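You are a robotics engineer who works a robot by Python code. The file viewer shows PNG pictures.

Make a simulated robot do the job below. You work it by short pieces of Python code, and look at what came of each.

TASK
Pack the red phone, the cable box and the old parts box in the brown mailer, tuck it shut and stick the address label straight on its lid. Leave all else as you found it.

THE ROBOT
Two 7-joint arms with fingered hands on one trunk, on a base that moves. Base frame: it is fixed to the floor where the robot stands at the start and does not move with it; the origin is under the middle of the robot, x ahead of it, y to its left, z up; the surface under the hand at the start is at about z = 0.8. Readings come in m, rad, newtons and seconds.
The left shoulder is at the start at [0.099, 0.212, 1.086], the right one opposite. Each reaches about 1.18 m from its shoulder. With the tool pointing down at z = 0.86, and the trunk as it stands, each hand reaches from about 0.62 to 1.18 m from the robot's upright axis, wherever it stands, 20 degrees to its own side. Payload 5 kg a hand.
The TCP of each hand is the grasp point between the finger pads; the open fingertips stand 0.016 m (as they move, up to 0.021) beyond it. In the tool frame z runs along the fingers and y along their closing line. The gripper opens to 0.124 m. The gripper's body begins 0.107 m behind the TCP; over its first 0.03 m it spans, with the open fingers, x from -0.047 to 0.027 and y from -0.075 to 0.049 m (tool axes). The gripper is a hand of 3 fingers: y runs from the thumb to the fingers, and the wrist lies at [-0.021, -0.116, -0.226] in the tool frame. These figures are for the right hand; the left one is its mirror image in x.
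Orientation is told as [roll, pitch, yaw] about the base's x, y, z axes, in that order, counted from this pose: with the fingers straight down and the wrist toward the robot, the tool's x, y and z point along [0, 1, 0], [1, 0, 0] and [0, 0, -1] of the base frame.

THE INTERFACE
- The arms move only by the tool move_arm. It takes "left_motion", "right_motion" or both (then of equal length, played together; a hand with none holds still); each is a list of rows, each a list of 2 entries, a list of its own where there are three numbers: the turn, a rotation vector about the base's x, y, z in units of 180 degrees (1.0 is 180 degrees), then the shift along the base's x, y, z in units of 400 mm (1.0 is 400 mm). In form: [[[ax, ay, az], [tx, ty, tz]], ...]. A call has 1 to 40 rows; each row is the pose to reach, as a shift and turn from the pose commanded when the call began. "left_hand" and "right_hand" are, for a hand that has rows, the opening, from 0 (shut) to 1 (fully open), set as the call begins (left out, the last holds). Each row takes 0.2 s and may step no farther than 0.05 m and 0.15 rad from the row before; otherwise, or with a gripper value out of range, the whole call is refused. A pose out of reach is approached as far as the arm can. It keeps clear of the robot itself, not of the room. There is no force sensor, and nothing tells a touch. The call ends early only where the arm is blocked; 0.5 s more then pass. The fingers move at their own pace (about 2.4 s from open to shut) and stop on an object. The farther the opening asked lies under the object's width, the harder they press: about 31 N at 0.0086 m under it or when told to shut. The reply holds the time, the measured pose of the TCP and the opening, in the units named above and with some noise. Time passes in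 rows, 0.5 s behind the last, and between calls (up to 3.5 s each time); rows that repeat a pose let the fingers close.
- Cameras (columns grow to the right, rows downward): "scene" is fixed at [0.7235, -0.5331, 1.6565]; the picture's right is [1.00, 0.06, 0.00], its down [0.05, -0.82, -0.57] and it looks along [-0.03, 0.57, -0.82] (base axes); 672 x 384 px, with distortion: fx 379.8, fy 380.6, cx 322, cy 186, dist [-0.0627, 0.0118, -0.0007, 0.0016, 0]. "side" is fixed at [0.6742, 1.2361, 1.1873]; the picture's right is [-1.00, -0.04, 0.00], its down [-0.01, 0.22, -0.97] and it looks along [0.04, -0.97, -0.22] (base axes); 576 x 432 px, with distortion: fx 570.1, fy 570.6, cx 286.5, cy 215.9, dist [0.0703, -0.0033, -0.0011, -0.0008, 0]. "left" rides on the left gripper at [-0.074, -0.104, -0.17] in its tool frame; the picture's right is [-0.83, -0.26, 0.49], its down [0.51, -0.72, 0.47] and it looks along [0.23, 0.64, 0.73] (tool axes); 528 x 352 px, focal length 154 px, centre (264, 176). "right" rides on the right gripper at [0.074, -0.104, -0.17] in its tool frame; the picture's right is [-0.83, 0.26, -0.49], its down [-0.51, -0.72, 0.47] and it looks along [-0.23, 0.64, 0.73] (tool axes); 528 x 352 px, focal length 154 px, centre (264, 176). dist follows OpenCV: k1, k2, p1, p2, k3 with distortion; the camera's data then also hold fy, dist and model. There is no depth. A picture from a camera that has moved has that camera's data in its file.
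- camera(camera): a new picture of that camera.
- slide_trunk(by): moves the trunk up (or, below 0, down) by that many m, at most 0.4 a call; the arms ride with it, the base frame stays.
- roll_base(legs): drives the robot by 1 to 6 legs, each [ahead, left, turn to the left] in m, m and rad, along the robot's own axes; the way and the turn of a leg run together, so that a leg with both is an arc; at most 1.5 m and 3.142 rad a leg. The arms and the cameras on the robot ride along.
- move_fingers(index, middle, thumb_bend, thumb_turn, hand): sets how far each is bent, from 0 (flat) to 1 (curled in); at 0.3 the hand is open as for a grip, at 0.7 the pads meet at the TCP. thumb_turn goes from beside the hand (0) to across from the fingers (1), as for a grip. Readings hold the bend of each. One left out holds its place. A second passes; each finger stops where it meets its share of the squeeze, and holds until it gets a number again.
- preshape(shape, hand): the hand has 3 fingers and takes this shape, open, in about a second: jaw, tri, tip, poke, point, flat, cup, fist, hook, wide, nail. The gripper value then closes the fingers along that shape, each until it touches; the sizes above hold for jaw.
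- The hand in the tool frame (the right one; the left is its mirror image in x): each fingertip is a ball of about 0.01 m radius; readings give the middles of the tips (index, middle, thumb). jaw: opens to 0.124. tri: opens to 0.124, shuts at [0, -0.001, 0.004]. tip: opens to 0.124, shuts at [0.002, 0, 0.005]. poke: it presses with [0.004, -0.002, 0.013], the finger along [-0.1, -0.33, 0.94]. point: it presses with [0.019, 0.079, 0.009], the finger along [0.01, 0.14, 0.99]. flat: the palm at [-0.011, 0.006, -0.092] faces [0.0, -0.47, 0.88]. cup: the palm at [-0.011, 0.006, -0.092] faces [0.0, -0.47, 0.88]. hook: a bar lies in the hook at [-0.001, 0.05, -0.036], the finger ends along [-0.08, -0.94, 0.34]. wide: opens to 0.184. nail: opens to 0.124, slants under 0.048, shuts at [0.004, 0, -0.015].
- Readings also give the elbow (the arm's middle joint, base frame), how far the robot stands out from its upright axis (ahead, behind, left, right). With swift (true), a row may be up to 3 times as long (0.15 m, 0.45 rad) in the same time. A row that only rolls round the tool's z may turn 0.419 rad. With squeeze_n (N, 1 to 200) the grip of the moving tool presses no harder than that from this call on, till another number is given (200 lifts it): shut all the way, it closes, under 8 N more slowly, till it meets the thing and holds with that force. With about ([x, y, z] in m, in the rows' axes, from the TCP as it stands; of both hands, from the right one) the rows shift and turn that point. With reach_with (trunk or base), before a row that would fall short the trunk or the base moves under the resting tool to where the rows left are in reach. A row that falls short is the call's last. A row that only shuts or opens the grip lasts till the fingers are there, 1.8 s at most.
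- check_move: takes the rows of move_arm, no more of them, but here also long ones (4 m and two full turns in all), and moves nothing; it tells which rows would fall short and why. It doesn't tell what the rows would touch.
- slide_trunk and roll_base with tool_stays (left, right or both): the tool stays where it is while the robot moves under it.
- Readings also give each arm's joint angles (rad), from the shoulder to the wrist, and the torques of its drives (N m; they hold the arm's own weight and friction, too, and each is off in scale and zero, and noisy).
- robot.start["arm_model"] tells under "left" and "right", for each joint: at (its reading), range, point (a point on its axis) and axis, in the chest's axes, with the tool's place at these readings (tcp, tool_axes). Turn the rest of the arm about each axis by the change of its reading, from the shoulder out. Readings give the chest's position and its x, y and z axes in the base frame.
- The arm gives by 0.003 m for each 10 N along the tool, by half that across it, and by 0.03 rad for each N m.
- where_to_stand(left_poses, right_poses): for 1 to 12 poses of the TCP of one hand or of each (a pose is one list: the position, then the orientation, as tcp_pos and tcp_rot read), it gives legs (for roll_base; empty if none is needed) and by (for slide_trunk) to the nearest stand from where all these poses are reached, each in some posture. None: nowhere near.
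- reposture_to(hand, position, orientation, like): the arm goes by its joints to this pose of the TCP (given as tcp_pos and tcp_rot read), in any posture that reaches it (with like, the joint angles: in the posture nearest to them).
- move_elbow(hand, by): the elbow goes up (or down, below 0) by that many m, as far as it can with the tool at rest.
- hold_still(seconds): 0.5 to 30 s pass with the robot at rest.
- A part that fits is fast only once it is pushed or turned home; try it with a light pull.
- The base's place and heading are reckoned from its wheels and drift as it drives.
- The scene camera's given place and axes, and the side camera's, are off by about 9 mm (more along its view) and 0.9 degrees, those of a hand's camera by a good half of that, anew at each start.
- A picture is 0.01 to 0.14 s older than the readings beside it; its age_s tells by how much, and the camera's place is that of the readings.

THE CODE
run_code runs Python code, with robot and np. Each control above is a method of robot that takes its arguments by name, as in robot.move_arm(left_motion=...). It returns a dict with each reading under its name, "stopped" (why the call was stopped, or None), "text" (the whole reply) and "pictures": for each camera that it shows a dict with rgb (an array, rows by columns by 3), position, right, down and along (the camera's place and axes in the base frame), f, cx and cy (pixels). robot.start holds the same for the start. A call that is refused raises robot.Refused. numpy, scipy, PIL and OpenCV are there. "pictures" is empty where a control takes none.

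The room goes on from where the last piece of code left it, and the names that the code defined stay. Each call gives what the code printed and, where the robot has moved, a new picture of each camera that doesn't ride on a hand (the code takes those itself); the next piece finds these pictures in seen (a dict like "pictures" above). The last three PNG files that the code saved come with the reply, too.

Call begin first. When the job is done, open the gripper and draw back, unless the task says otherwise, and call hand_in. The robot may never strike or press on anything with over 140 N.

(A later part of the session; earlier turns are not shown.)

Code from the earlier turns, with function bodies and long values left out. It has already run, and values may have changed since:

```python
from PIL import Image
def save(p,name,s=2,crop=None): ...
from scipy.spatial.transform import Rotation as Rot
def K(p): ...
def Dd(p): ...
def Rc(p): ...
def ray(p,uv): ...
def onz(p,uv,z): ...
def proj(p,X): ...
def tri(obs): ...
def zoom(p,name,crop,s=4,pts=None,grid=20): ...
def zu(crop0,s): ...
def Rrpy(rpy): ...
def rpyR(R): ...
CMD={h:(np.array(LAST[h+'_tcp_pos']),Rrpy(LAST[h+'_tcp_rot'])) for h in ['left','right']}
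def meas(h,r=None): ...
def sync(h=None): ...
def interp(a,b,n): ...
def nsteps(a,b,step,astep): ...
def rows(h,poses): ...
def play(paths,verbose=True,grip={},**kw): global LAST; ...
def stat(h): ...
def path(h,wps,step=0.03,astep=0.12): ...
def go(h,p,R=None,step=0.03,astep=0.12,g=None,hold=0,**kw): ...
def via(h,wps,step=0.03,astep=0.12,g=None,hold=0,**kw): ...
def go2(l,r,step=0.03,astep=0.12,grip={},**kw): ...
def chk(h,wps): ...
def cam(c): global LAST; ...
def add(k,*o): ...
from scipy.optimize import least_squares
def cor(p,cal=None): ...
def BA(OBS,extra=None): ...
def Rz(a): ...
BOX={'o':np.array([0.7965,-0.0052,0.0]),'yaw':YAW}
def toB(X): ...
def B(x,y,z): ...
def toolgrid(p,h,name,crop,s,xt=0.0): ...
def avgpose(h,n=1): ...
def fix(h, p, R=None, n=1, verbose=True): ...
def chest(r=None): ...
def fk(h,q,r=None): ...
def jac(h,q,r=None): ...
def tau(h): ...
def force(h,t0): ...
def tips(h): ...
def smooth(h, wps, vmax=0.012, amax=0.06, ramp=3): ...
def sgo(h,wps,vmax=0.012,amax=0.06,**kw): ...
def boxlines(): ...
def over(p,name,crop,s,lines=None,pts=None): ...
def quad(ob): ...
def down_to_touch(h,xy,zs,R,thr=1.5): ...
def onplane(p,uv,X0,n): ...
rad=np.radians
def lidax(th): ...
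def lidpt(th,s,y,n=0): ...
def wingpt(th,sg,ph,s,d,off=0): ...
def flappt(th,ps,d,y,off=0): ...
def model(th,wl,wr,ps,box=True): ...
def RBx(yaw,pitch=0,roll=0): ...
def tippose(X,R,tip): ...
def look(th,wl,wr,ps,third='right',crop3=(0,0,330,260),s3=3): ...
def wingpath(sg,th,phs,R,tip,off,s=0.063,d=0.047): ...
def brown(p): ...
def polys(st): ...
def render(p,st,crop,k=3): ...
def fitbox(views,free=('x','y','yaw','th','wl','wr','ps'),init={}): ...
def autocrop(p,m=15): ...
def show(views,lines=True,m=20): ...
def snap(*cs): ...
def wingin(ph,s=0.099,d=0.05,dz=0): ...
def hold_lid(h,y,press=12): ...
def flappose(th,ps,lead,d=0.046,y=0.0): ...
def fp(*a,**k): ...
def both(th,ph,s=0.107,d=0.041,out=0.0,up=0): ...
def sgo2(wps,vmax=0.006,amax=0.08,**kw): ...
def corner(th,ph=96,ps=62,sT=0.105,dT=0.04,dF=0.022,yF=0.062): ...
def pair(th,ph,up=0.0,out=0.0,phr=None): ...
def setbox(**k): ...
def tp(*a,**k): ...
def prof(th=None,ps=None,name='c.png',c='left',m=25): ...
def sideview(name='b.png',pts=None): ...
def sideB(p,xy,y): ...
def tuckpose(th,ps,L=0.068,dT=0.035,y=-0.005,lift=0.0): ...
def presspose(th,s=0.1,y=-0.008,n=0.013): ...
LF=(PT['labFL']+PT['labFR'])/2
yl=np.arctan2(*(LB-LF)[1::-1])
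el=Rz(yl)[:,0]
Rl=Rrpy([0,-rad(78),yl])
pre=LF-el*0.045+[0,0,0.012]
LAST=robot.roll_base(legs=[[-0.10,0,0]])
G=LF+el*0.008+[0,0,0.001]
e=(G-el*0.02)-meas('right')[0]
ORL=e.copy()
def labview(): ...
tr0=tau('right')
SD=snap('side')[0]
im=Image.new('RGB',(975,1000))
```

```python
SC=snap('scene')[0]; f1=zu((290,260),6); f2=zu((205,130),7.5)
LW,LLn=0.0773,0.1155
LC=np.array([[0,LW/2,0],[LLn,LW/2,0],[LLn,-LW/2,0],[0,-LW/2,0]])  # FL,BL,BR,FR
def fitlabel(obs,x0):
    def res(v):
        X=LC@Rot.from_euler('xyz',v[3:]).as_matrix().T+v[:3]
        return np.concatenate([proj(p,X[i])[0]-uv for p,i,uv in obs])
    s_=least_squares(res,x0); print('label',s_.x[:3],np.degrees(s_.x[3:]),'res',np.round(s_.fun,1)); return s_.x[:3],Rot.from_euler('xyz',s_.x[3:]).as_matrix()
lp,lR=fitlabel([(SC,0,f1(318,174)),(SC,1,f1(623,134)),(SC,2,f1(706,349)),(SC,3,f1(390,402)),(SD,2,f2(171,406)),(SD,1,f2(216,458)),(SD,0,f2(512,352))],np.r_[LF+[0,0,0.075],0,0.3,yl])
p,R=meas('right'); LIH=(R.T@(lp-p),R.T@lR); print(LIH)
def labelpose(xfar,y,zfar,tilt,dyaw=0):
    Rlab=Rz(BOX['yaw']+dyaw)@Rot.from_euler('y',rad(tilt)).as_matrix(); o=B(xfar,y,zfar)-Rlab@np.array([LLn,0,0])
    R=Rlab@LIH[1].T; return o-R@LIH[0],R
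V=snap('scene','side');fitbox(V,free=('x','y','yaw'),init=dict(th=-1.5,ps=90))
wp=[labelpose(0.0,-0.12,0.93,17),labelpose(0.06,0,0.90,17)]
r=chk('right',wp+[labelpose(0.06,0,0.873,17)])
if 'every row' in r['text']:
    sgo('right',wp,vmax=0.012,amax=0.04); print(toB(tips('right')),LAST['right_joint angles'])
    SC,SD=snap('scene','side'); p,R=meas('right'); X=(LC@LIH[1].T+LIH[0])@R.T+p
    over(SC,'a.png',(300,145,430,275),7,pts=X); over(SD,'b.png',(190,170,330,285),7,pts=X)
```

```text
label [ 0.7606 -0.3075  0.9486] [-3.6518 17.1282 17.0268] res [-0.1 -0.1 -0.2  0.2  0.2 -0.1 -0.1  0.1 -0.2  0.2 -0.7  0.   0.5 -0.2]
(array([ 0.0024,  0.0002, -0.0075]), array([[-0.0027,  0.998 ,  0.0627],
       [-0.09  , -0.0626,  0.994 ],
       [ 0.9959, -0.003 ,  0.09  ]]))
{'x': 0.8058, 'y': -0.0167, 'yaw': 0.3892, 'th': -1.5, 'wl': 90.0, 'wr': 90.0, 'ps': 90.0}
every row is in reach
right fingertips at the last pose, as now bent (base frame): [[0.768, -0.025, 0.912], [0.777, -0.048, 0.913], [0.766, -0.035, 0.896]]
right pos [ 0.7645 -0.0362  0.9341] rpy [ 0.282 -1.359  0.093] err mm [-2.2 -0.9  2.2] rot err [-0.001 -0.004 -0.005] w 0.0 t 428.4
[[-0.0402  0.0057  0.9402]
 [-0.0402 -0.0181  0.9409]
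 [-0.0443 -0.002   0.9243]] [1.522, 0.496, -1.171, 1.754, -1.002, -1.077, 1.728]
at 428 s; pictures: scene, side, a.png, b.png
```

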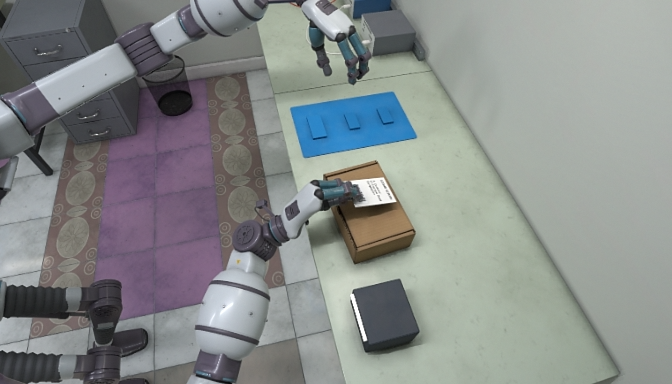

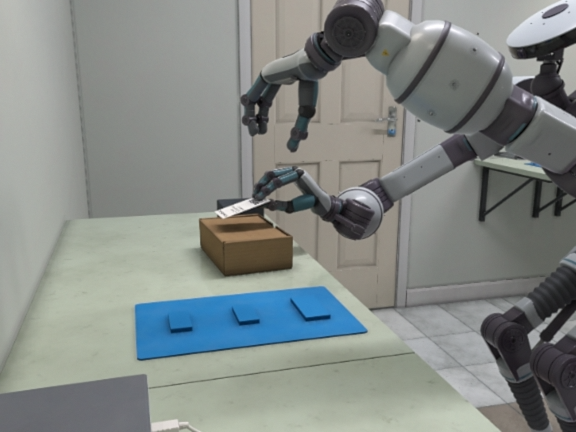

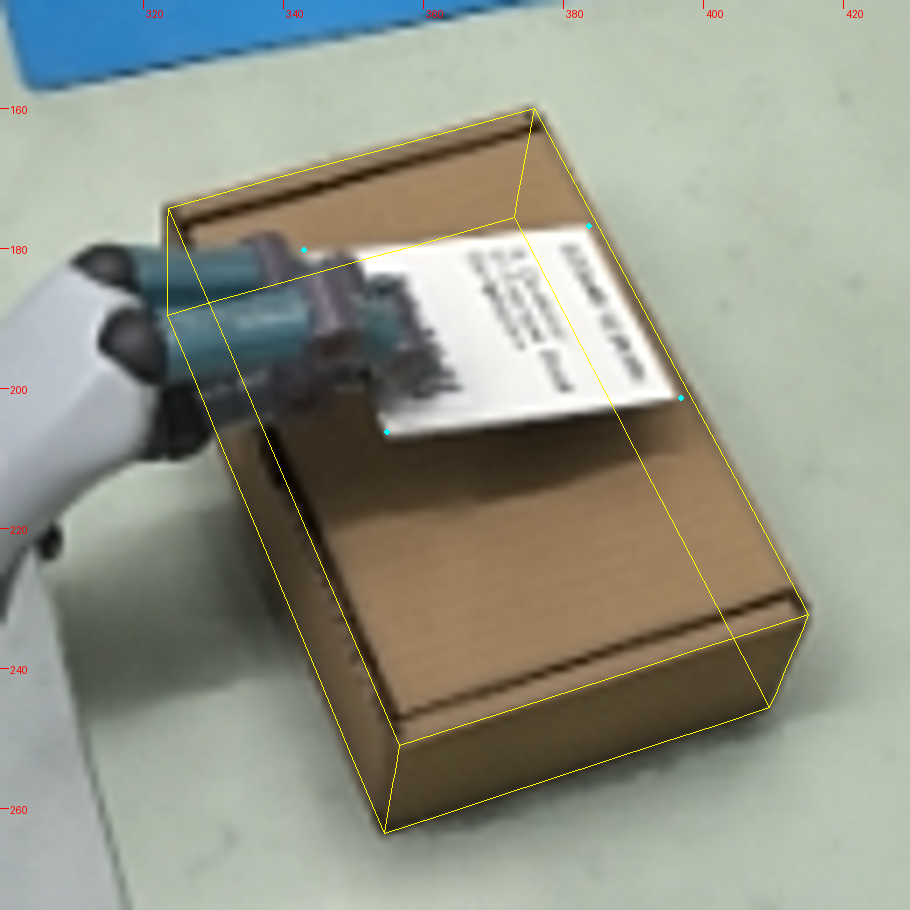

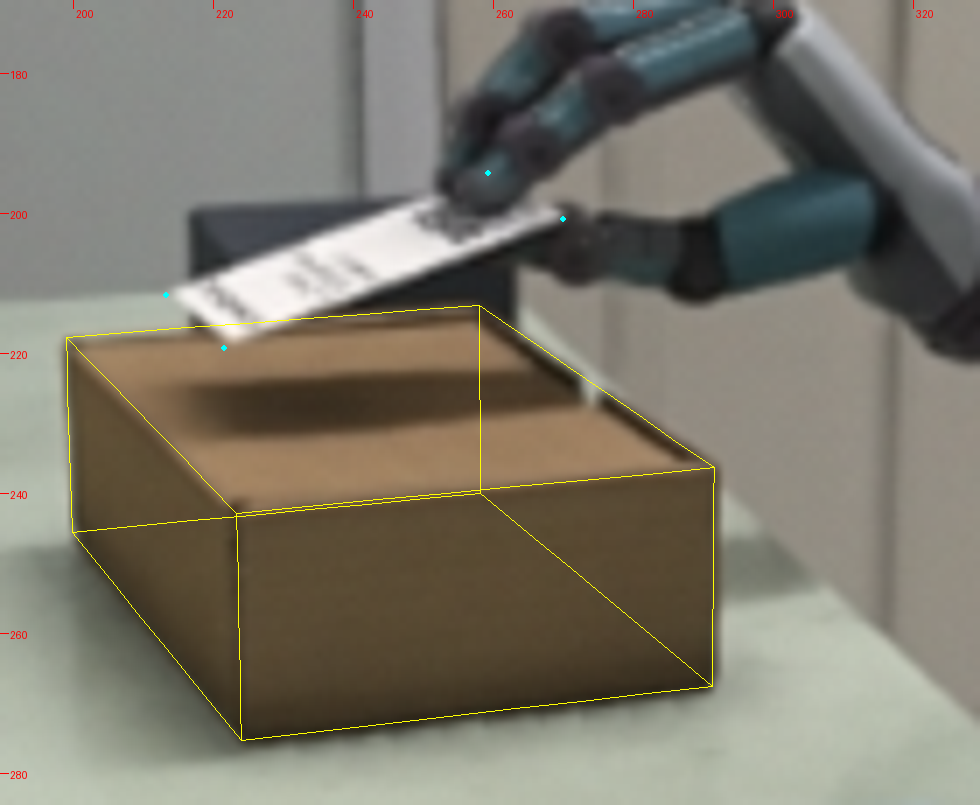

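```python
TL=[-0.0194,0.0775,0]
for yw in (-60,-70,-80):
  for pt in (-0.15,-0.3):
    R=RBx(rad(yw),pt)
    print(yw,pt, np.round(tippose((0.053,0,0.885),R,TL)[0],3))
    r=robot.check_move(left_motion=rows('left',[tippose((0.053,0,0.98),R,TL),tippose((0.053,0,0.88),R,TL)])); print(r['text'][:300])
V=snap('scene','side','left','right')
over(V[0],'a.png',(300,145,430,275),7)
over(V[1],'b.png',(190,170,330,285),7)
Image.fromarray(V[2]['rgb']).resize((1056,704)).save('c.png')
```

```text
-60 -0.15 [0.806 0.066 0.873]
every row is in reach
left fingertips at the last pose, as now bent (base frame): [[0.832, 0.033, 0.871], [0.848, 0.053, 0.871], [0.773, 0.09, 0.859]]
-60 -0.3 [0.808 0.064 0.862]
every row is in reach
left fingertips at the last pose, as now bent (base frame): [[0.834, 0.032, 0.866], [0.849, 0.052, 0.866], [0.776, 0.088, 0.842]]
-70 -0.15 [0.818 0.073 0.873]
every row is in reach
left fingertips at the last pose, as now bent (base frame): [[0.838, 0.036, 0.871], [0.856, 0.053, 0.871], [0.789, 0.103, 0.859]]
-70 -0.3 [0.819 0.071 0.862]
every row is in reach
left fingertips at the last pose, as now bent (base frame): [[0.839, 0.035, 0.866], [0.858, 0.052, 0.866], [0.792, 0.1, 0.842]]
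-80 -0.15 [0.83  0.079 0.873]
every row is in reach
left fingertips at the last pose, as now bent (base frame): [[0.844, 0.039, 0.871], [0.865, 0.052, 0.871], [0.807, 0.113, 0.859]]
-80 -0.3 [0.832 0.076 0.862]
every row is in reach
left fingertips at the last pose, as now bent (base frame): [[0.845, 0.037, 0.866], [0.866, 0.05, 0.866], [0.81, 0.109, 0.842]]
at 428 s; pictures: scene, side, a.png, b.png, c.png
```

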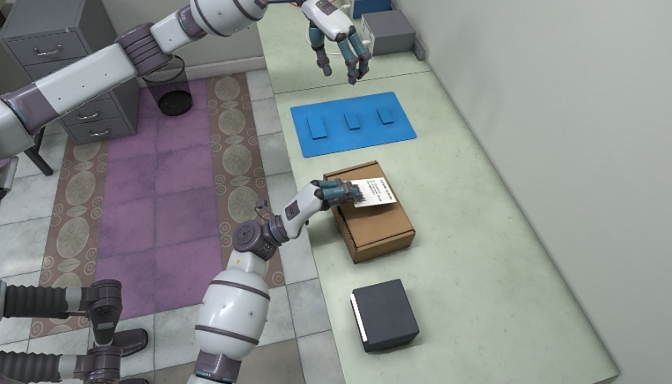

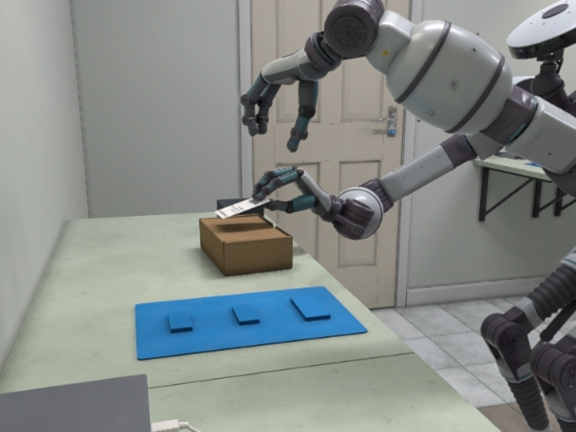

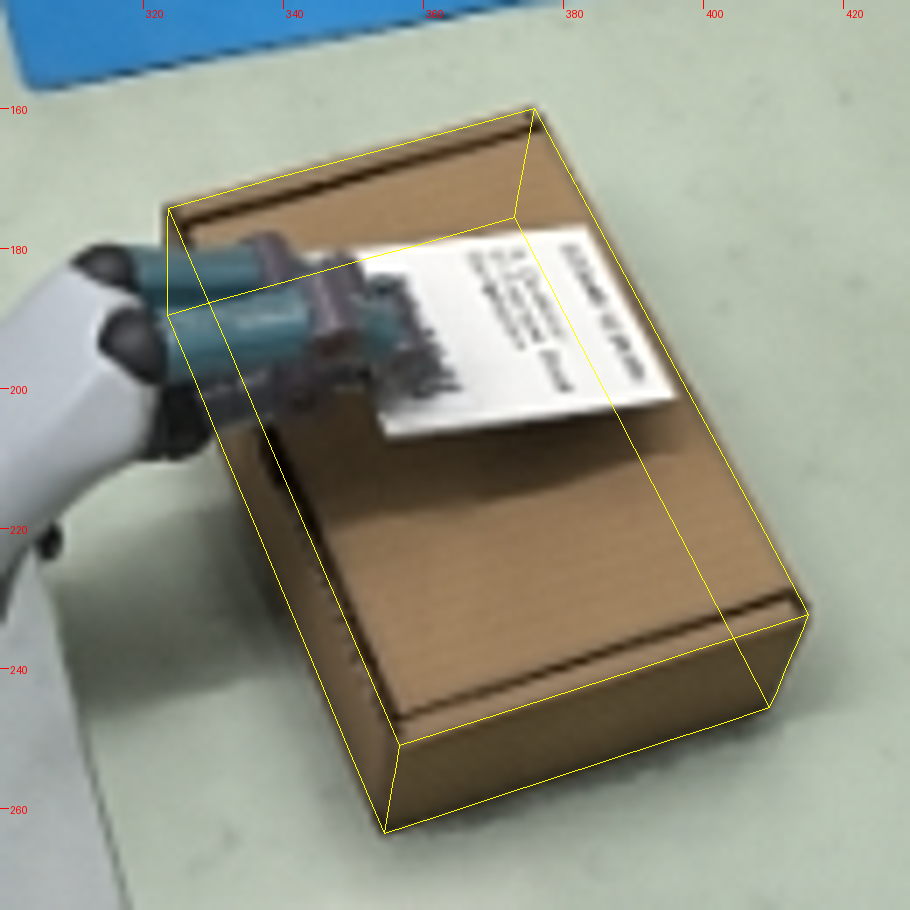

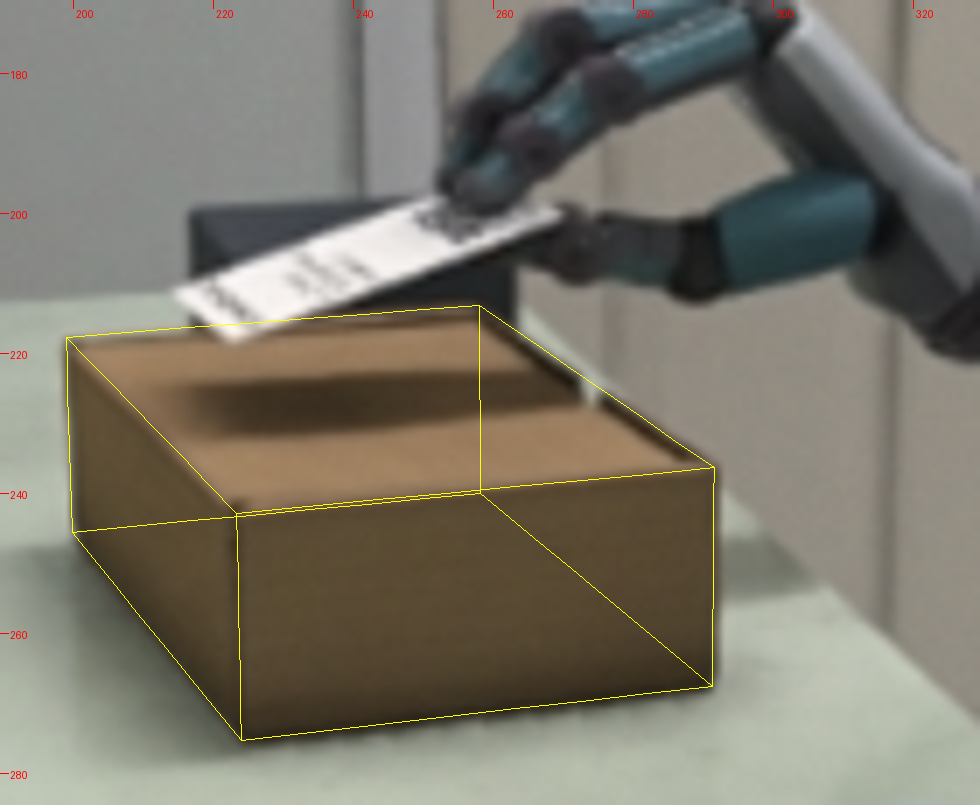

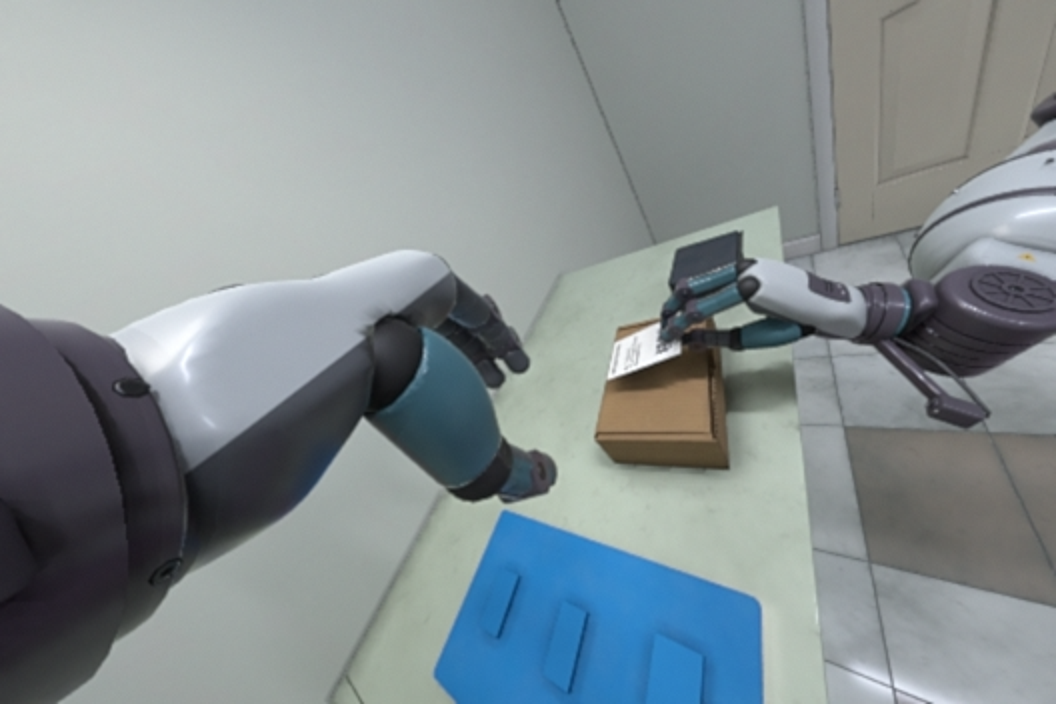

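```python
LAST=robot.preshape(shape='point',hand='left')
print(LAST['left_fingertips'])
sgo('right',[labelpose(0.06,0,0.878,17)],vmax=0.006)
print(toB(meas('right')[0]), [np.round(toB(t),4) for t in tips('right')])
V=snap('scene','side','left','right')
def lablines(p=None,R=None):
    if p is None: p,R=meas('right')
    X=(LC@LIH[1].T+LIH[0])@R.T+p
    return [(X[i],X[(i+1)%4]) for i in range(4)],X
L,X=lablines(); print([np.round(toB(x),4) for x in X])
over(V[0],'a.png',(300,145,430,275),7,pts=X)
over(V[1],'b.png',(190,170,330,285),7,pts=X)
zoom(V[3],'c.png',(0,0,528,352),2,pts=X)
```

```text
[[-0.0191, 0.0802, -0.001], [0.0142, -0.0102, -0.063], [-0.024, 0.0409, -0.0334]]
right pos [ 0.7653 -0.0352  0.9104] rpy [ 0.282 -1.357  0.093] err mm [-1.4  0.1  0.5] rot err [-0.001 -0.002 -0.005] w 0.0 t 431.8
[-0.0444 -0.0018  0.9104] [array([-0.039 ,  0.0063,  0.9165]), array([-0.0391, -0.0175,  0.9172]), array([-0.0432, -0.0014,  0.9006])]
[array([-0.0515,  0.0393,  0.9122]), array([0.0589, 0.0388, 0.8786]), array([ 0.0586, -0.0385,  0.8787]), array([-0.0519, -0.038 ,  0.9123])]
at 432 s; pictures: scene, side, a.png, b.png, c.png
```

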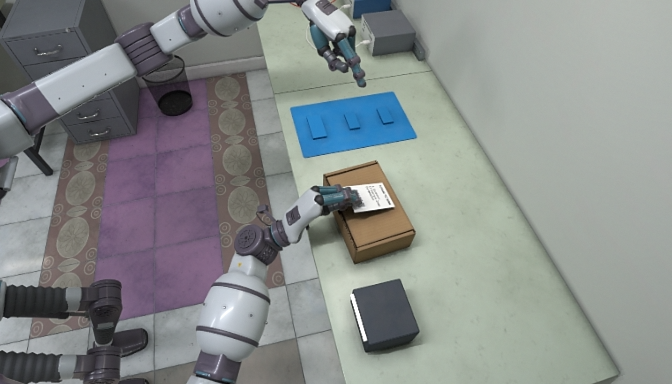

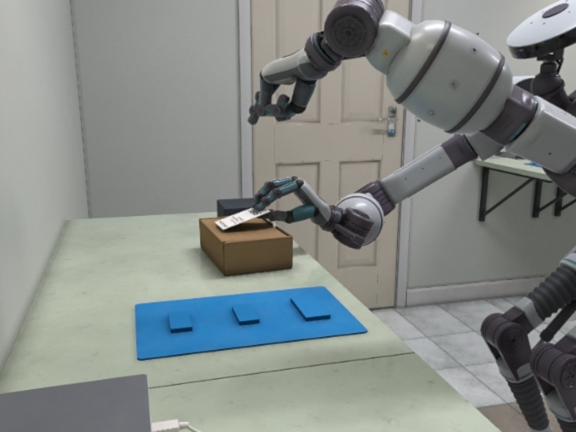

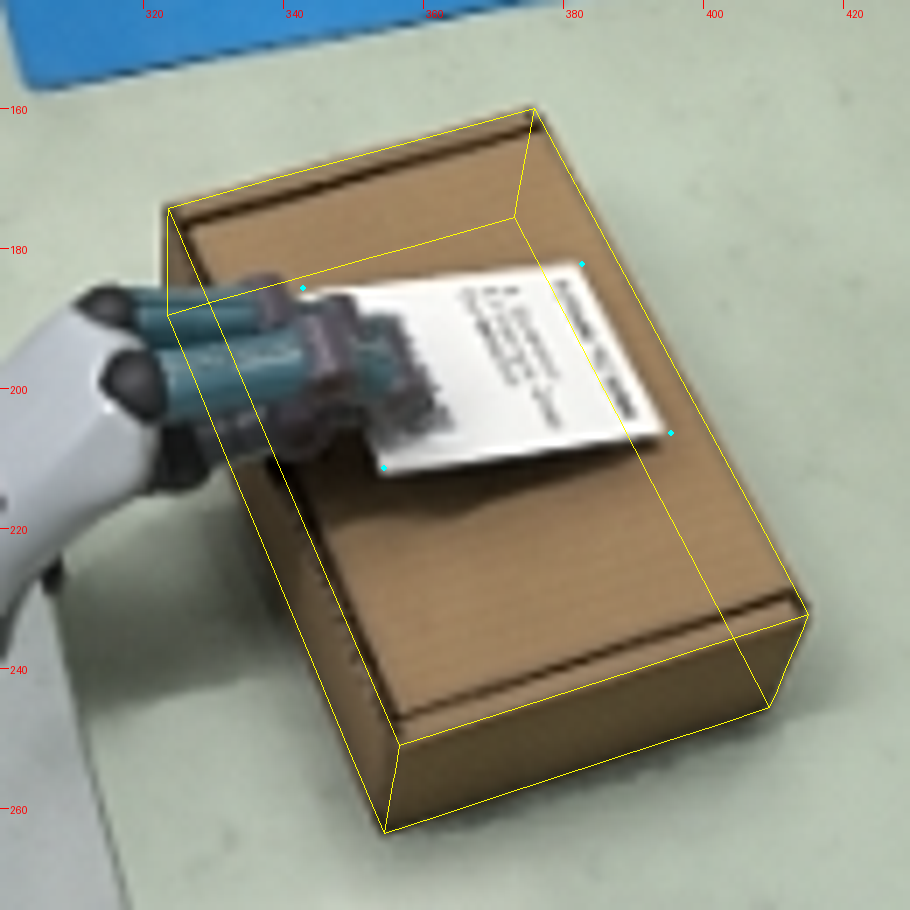

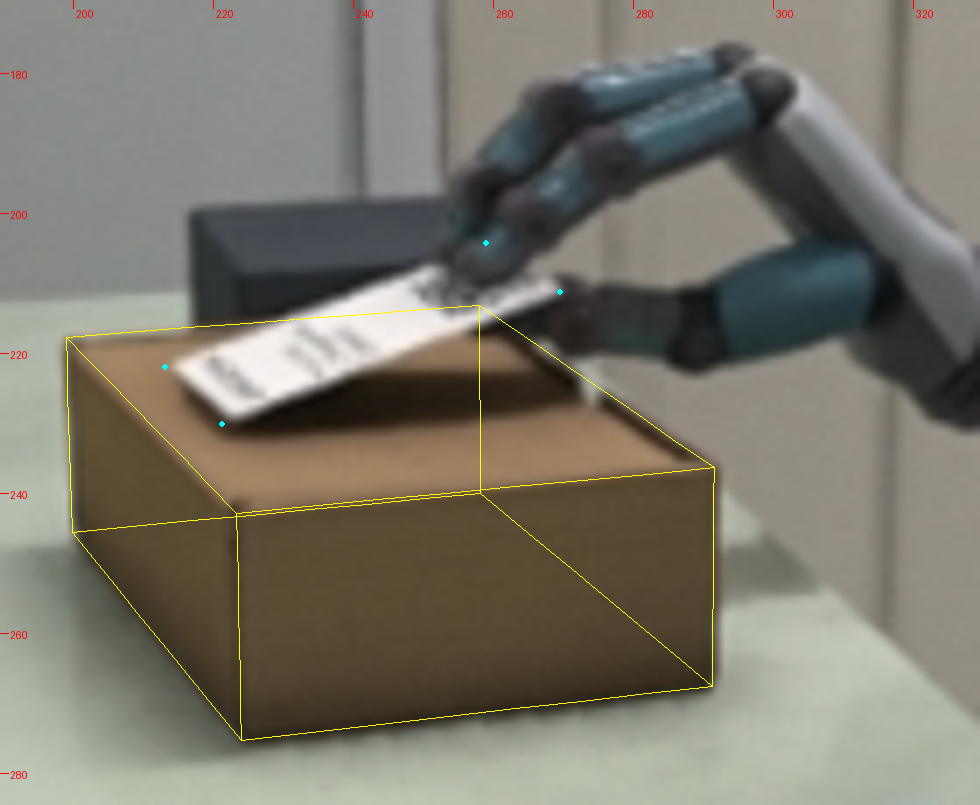

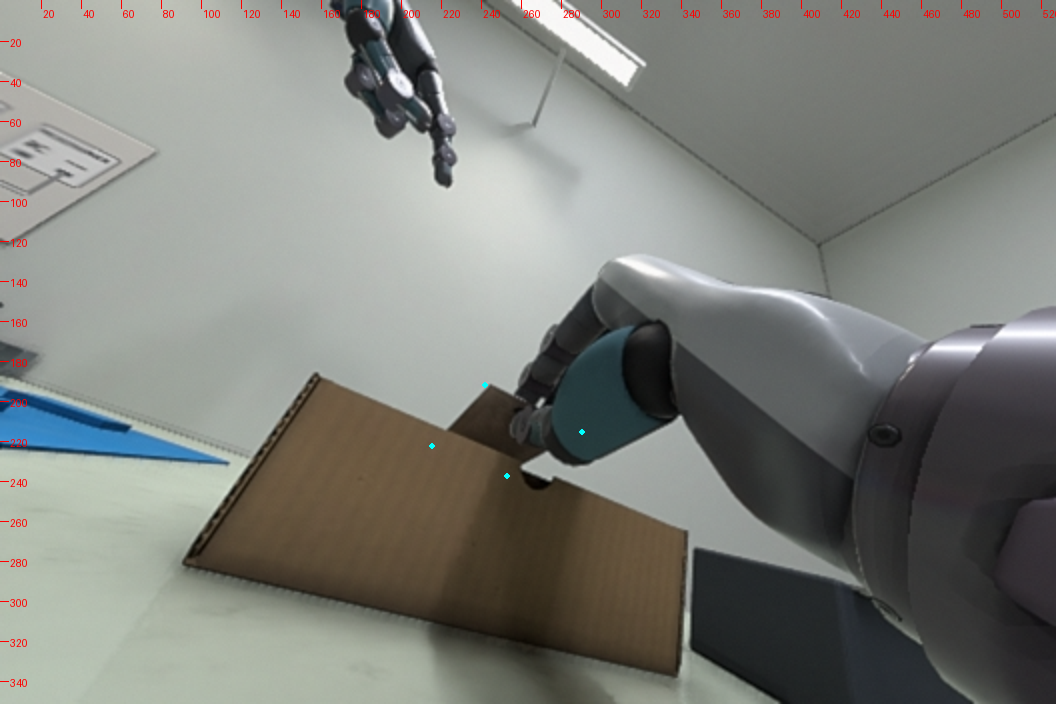

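```python
sgo('right',[labelpose(0.0635,0.001,0.875,16)],vmax=0.003)
print(toB(meas('right')[0]), [np.round(toB(t),4) for t in tips('right')])
RP=RBx(rad(-75),-0.15)
TL=np.mean([robot.hold_still(seconds=0.5)['left_fingertips'][0] for i in range(3)],axis=0); print(TL)
sgo('left',[tippose((0.052,0.02,1.0),RP,TL),tippose((0.052,0.0,0.93),RP,TL)],vmax=0.025)
print([np.round(toB(t),4) for t in tips('left')])
V=snap('scene','side','left','right')
L,X=lablines(); print([np.round(toB(x),4) for x in X])
over(V[0],'a.png',(300,145,430,275),7,pts=X)
over(V[1],'b.png',(190,170,330,285),7,pts=X)
over(V[2],'c.png',(180,100,420,300),4,pts=X)
```

```text
right pos [ 0.7676 -0.0353  0.9043] rpy [ 0.323 -1.369  0.054] err mm [-1.5 -2.  -0.8] rot err [ 0.002  0.003 -0.003] w 0.0 t 433.0
[-0.0424 -0.0027  0.9043] [array([-0.037 ,  0.0053,  0.9105]), array([-0.0371, -0.0185,  0.9111]), array([-0.041 , -0.0023,  0.8946])]
[-0.0187  0.0775 -0.0006]
left pos [0.8208 0.075  0.9186] rpy [ 0.001 -0.151 -0.919] err mm [-1.6 -0.2  0.8] rot err [-0.    -0.001  0.001] w 0.0 t 437.6
[array([0.0505, 0.0004, 0.9308]), array([0.0572, 0.1015, 0.9858]), array([0.0348, 0.0429, 0.9565])]
[array([-0.05  ,  0.0384,  0.9066]), array([0.061 , 0.0385, 0.8749]), array([ 0.0611, -0.0388,  0.8747]), array([-0.05  , -0.0389,  0.9065])]
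at 438 s; pictures: scene, side, a.png, b.png, c.png
```

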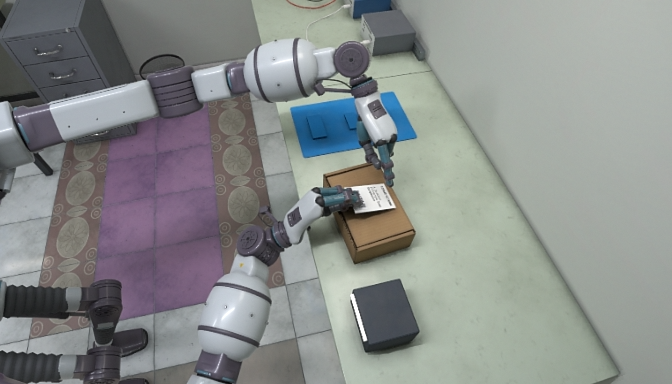

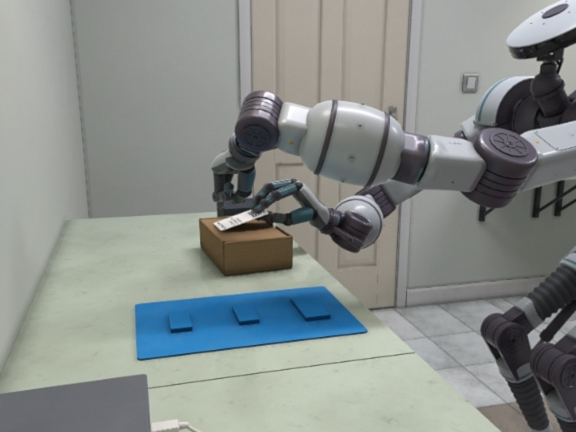

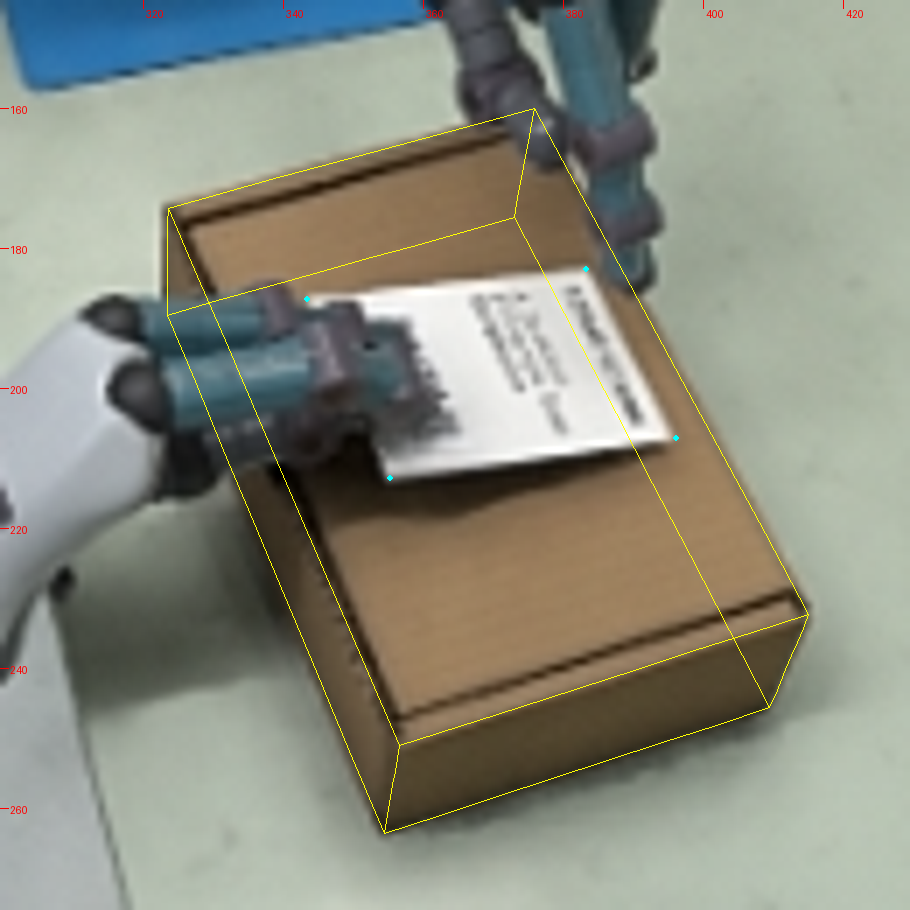

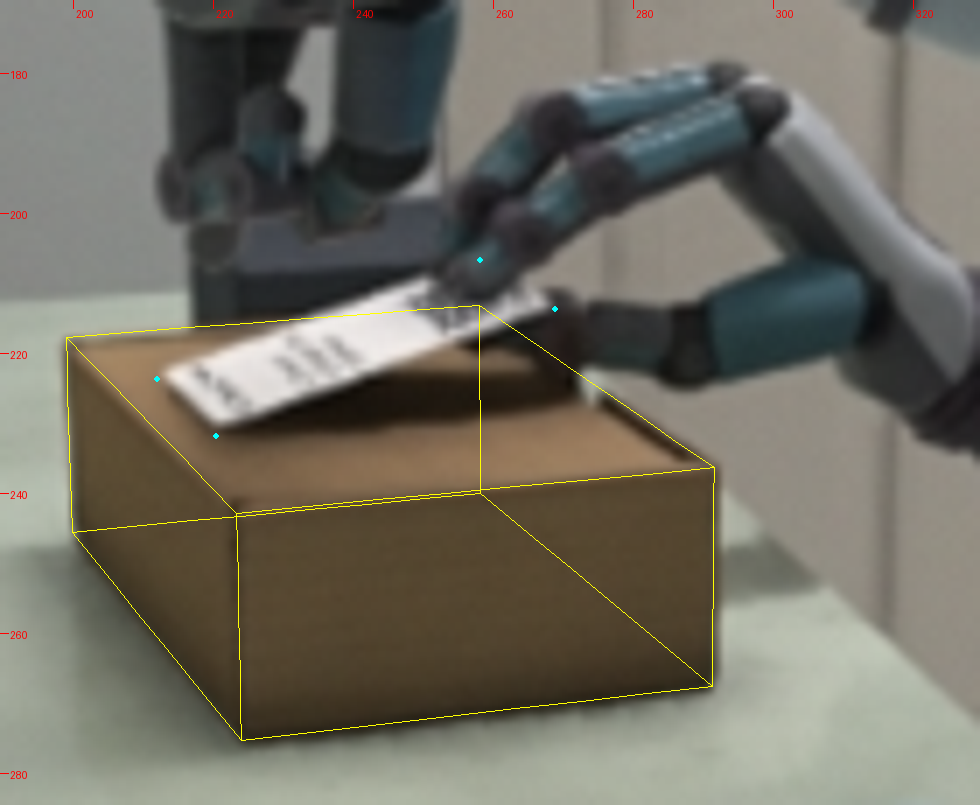

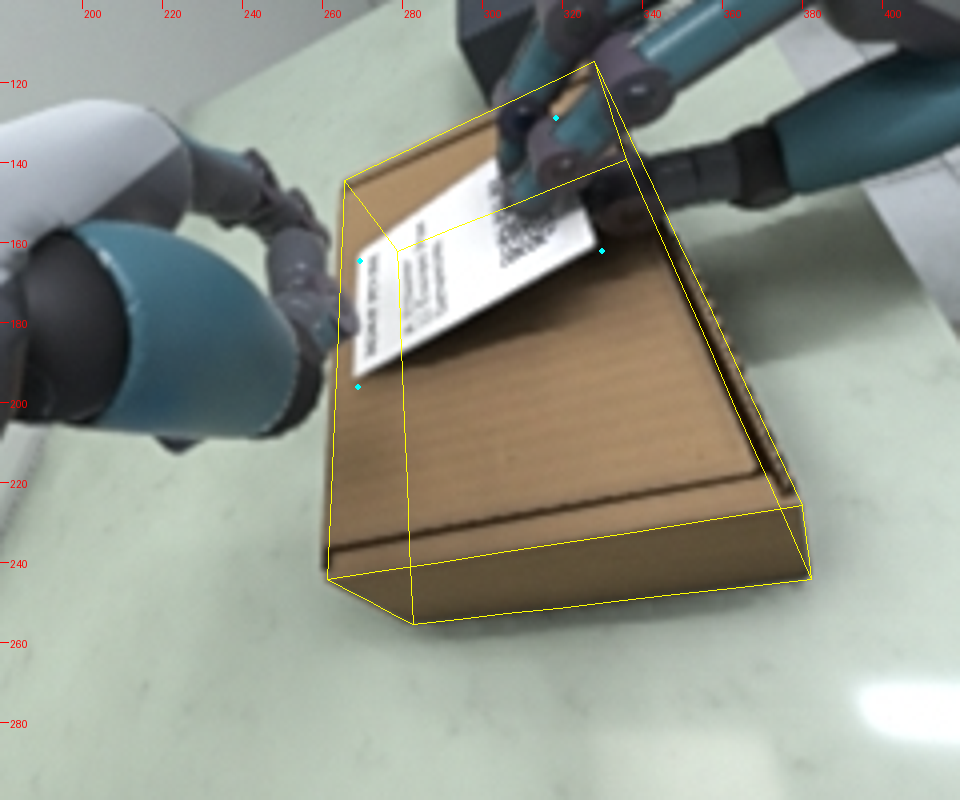

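```python
sgo('right',[labelpose(0.0635,0.002,0.871,16)],vmax=0.002)
print(toB(meas('right')[0]), [np.round(toB(t),4) for t in tips('right')])
sgo('left',[tippose((0.053,0.0,0.895),RP,TL)],vmax=0.01)
print([np.round(toB(t),4) for t in tips('left')])
V=snap('scene','side','left','right')
L,X=lablines(); print([np.round(toB(x),4) for x in X])
over(V[0],'a.png',(300,145,430,275),7,pts=X)
over(V[1],'b.png',(190,170,330,285),7,pts=X)
over(V[2],'c.png',(180,80,420,280),4,pts=X)
```

```text
right pos [ 0.765  -0.0346  0.9025] rpy [ 0.324 -1.371  0.055] err mm [-3.7 -2.3  1.4] rot err [ 0.002  0.001 -0.001] w 0.0 t 439.0
[-0.0445 -0.0011  0.9025] [array([-0.0392,  0.007 ,  0.9088]), array([-0.0391, -0.0168,  0.9104]), array([-0.0431, -0.0007,  0.8928])]
left pos [0.8219 0.075  0.8832] rpy [ 0.001 -0.151 -0.919] err mm [-1.4 -0.6  0.4] rot err [-0.    -0.001  0.001] w 0.0 t 440.8
[array([ 0.0515, -0.    ,  0.8954]), array([0.0582, 0.1011, 0.9504]), array([0.0358, 0.0425, 0.9211])]
[array([-0.0516,  0.0399,  0.9041]), array([0.0594, 0.0398, 0.8723]), array([ 0.0593, -0.0375,  0.8721]), array([-0.0517, -0.0374,  0.904 ])]
at 441 s; pictures: scene, side, a.png, b.png, c.png
```

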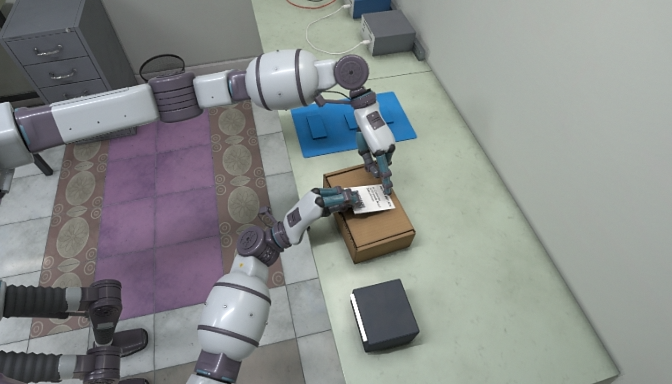

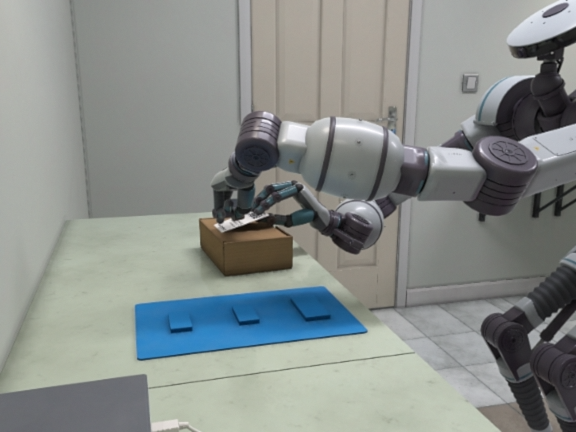

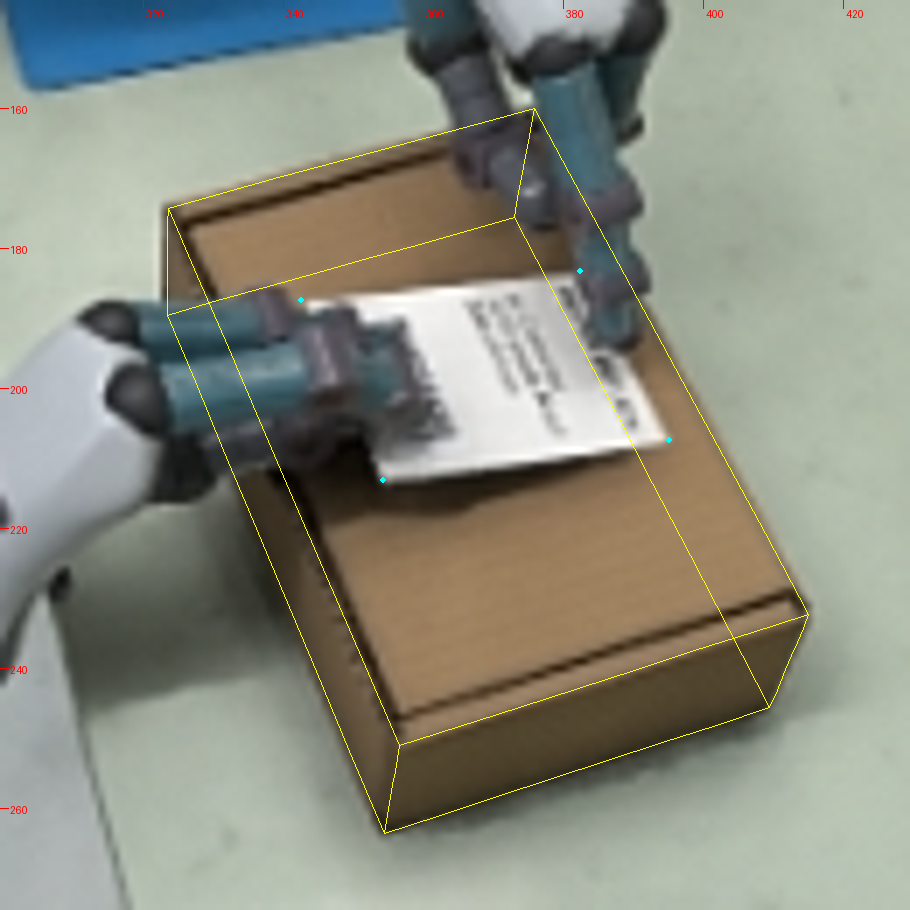

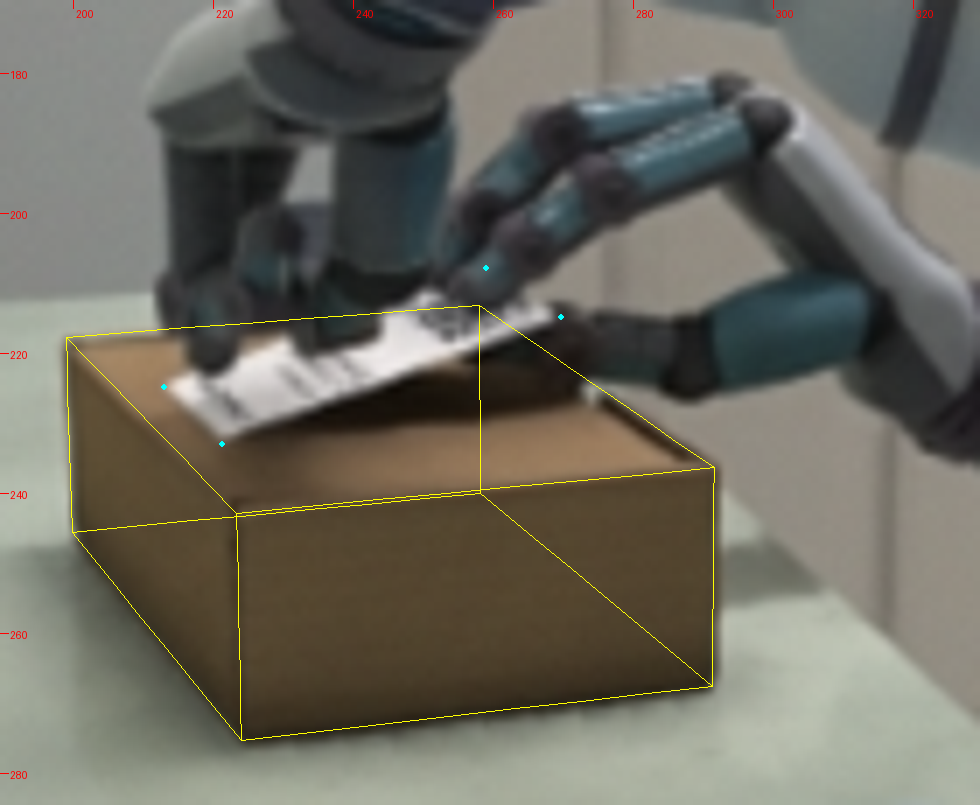

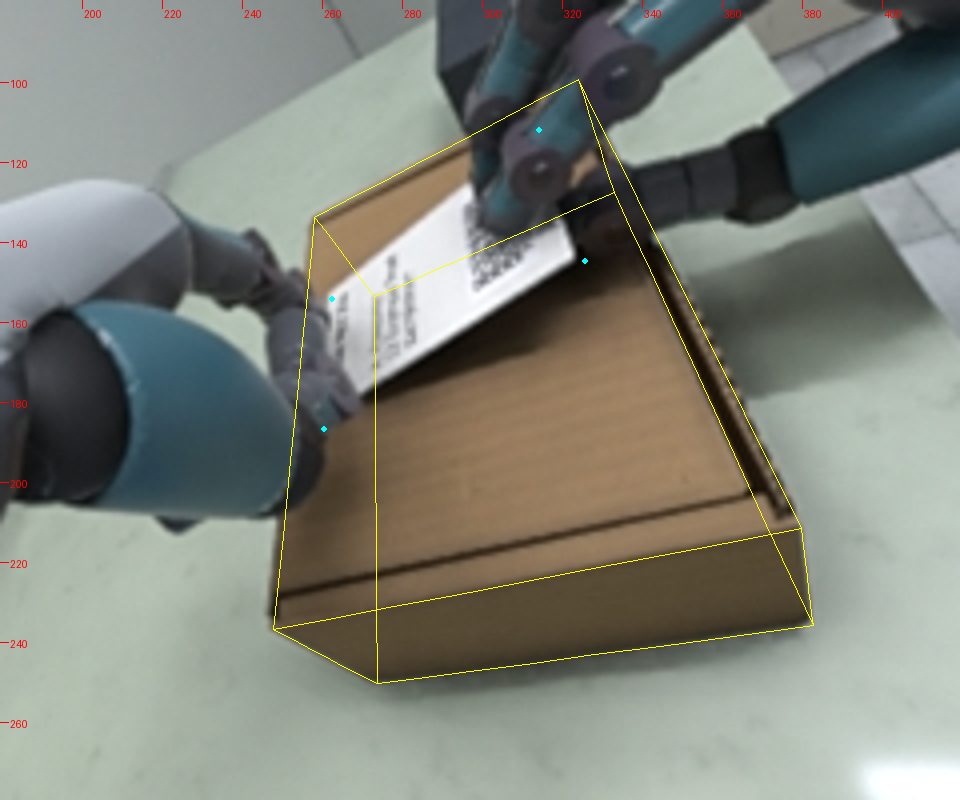

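```python
t0L=tau('left'); t0R=tau('right')
for z in (0.890,0.887,0.885,0.883,0.881):
    go('left',*tippose((0.0545,0,z),RP,TL),step=0.003,verbose=False)
    F=force('left',t0L)@Rz(BOX['yaw'])
    print(z,np.round(F,1),np.round(toB(tips('left')[0]),4),LAST['left_fingertips'][0], np.round(force('right',t0R)@Rz(BOX['yaw']),1))
    if F[2]>3: break
V=snap('scene','side','left','right')
L,X=lablines()
over(V[0],'a.png',(300,145,430,275),7,pts=X)
over(V[1],'b.png',(190,170,330,285),7,pts=X)
over(V[2],'c.png',(180,80,420,280),4,pts=X)
```

```text
0.89 [ 0.8 -0.7 -1.3] [0.0535 0.0002 0.8896] [-0.0187, 0.0775, -0.0006] [ 0.4 -0.1  0.1]
0.887 [ 0.3 -0.7 -0.5] [ 0.054  -0.0007  0.887 ] [-0.0187, 0.0775, -0.0006] [-0.2 -0.1 -0.1]
0.885 [ 0.3 -0.5 -0.5] [ 0.0522 -0.0004  0.8852] [-0.0187, 0.0775, -0.0006] [0.7 0.5 0.1]
0.883 [ 0.5 -0.5  1.1] [ 0.0525 -0.0022  0.8849] [-0.0194, 0.0787, 0.0001] [0.2 0.5 0. ]
0.881 [ 0.6 -0.2  2.5] [ 0.0525 -0.0007  0.8832] [-0.0194, 0.0787, 0.0001] [ 0.5  0.3 -0. ]
at 444 s; pictures: scene, side, a.png, b.png, c.png
```

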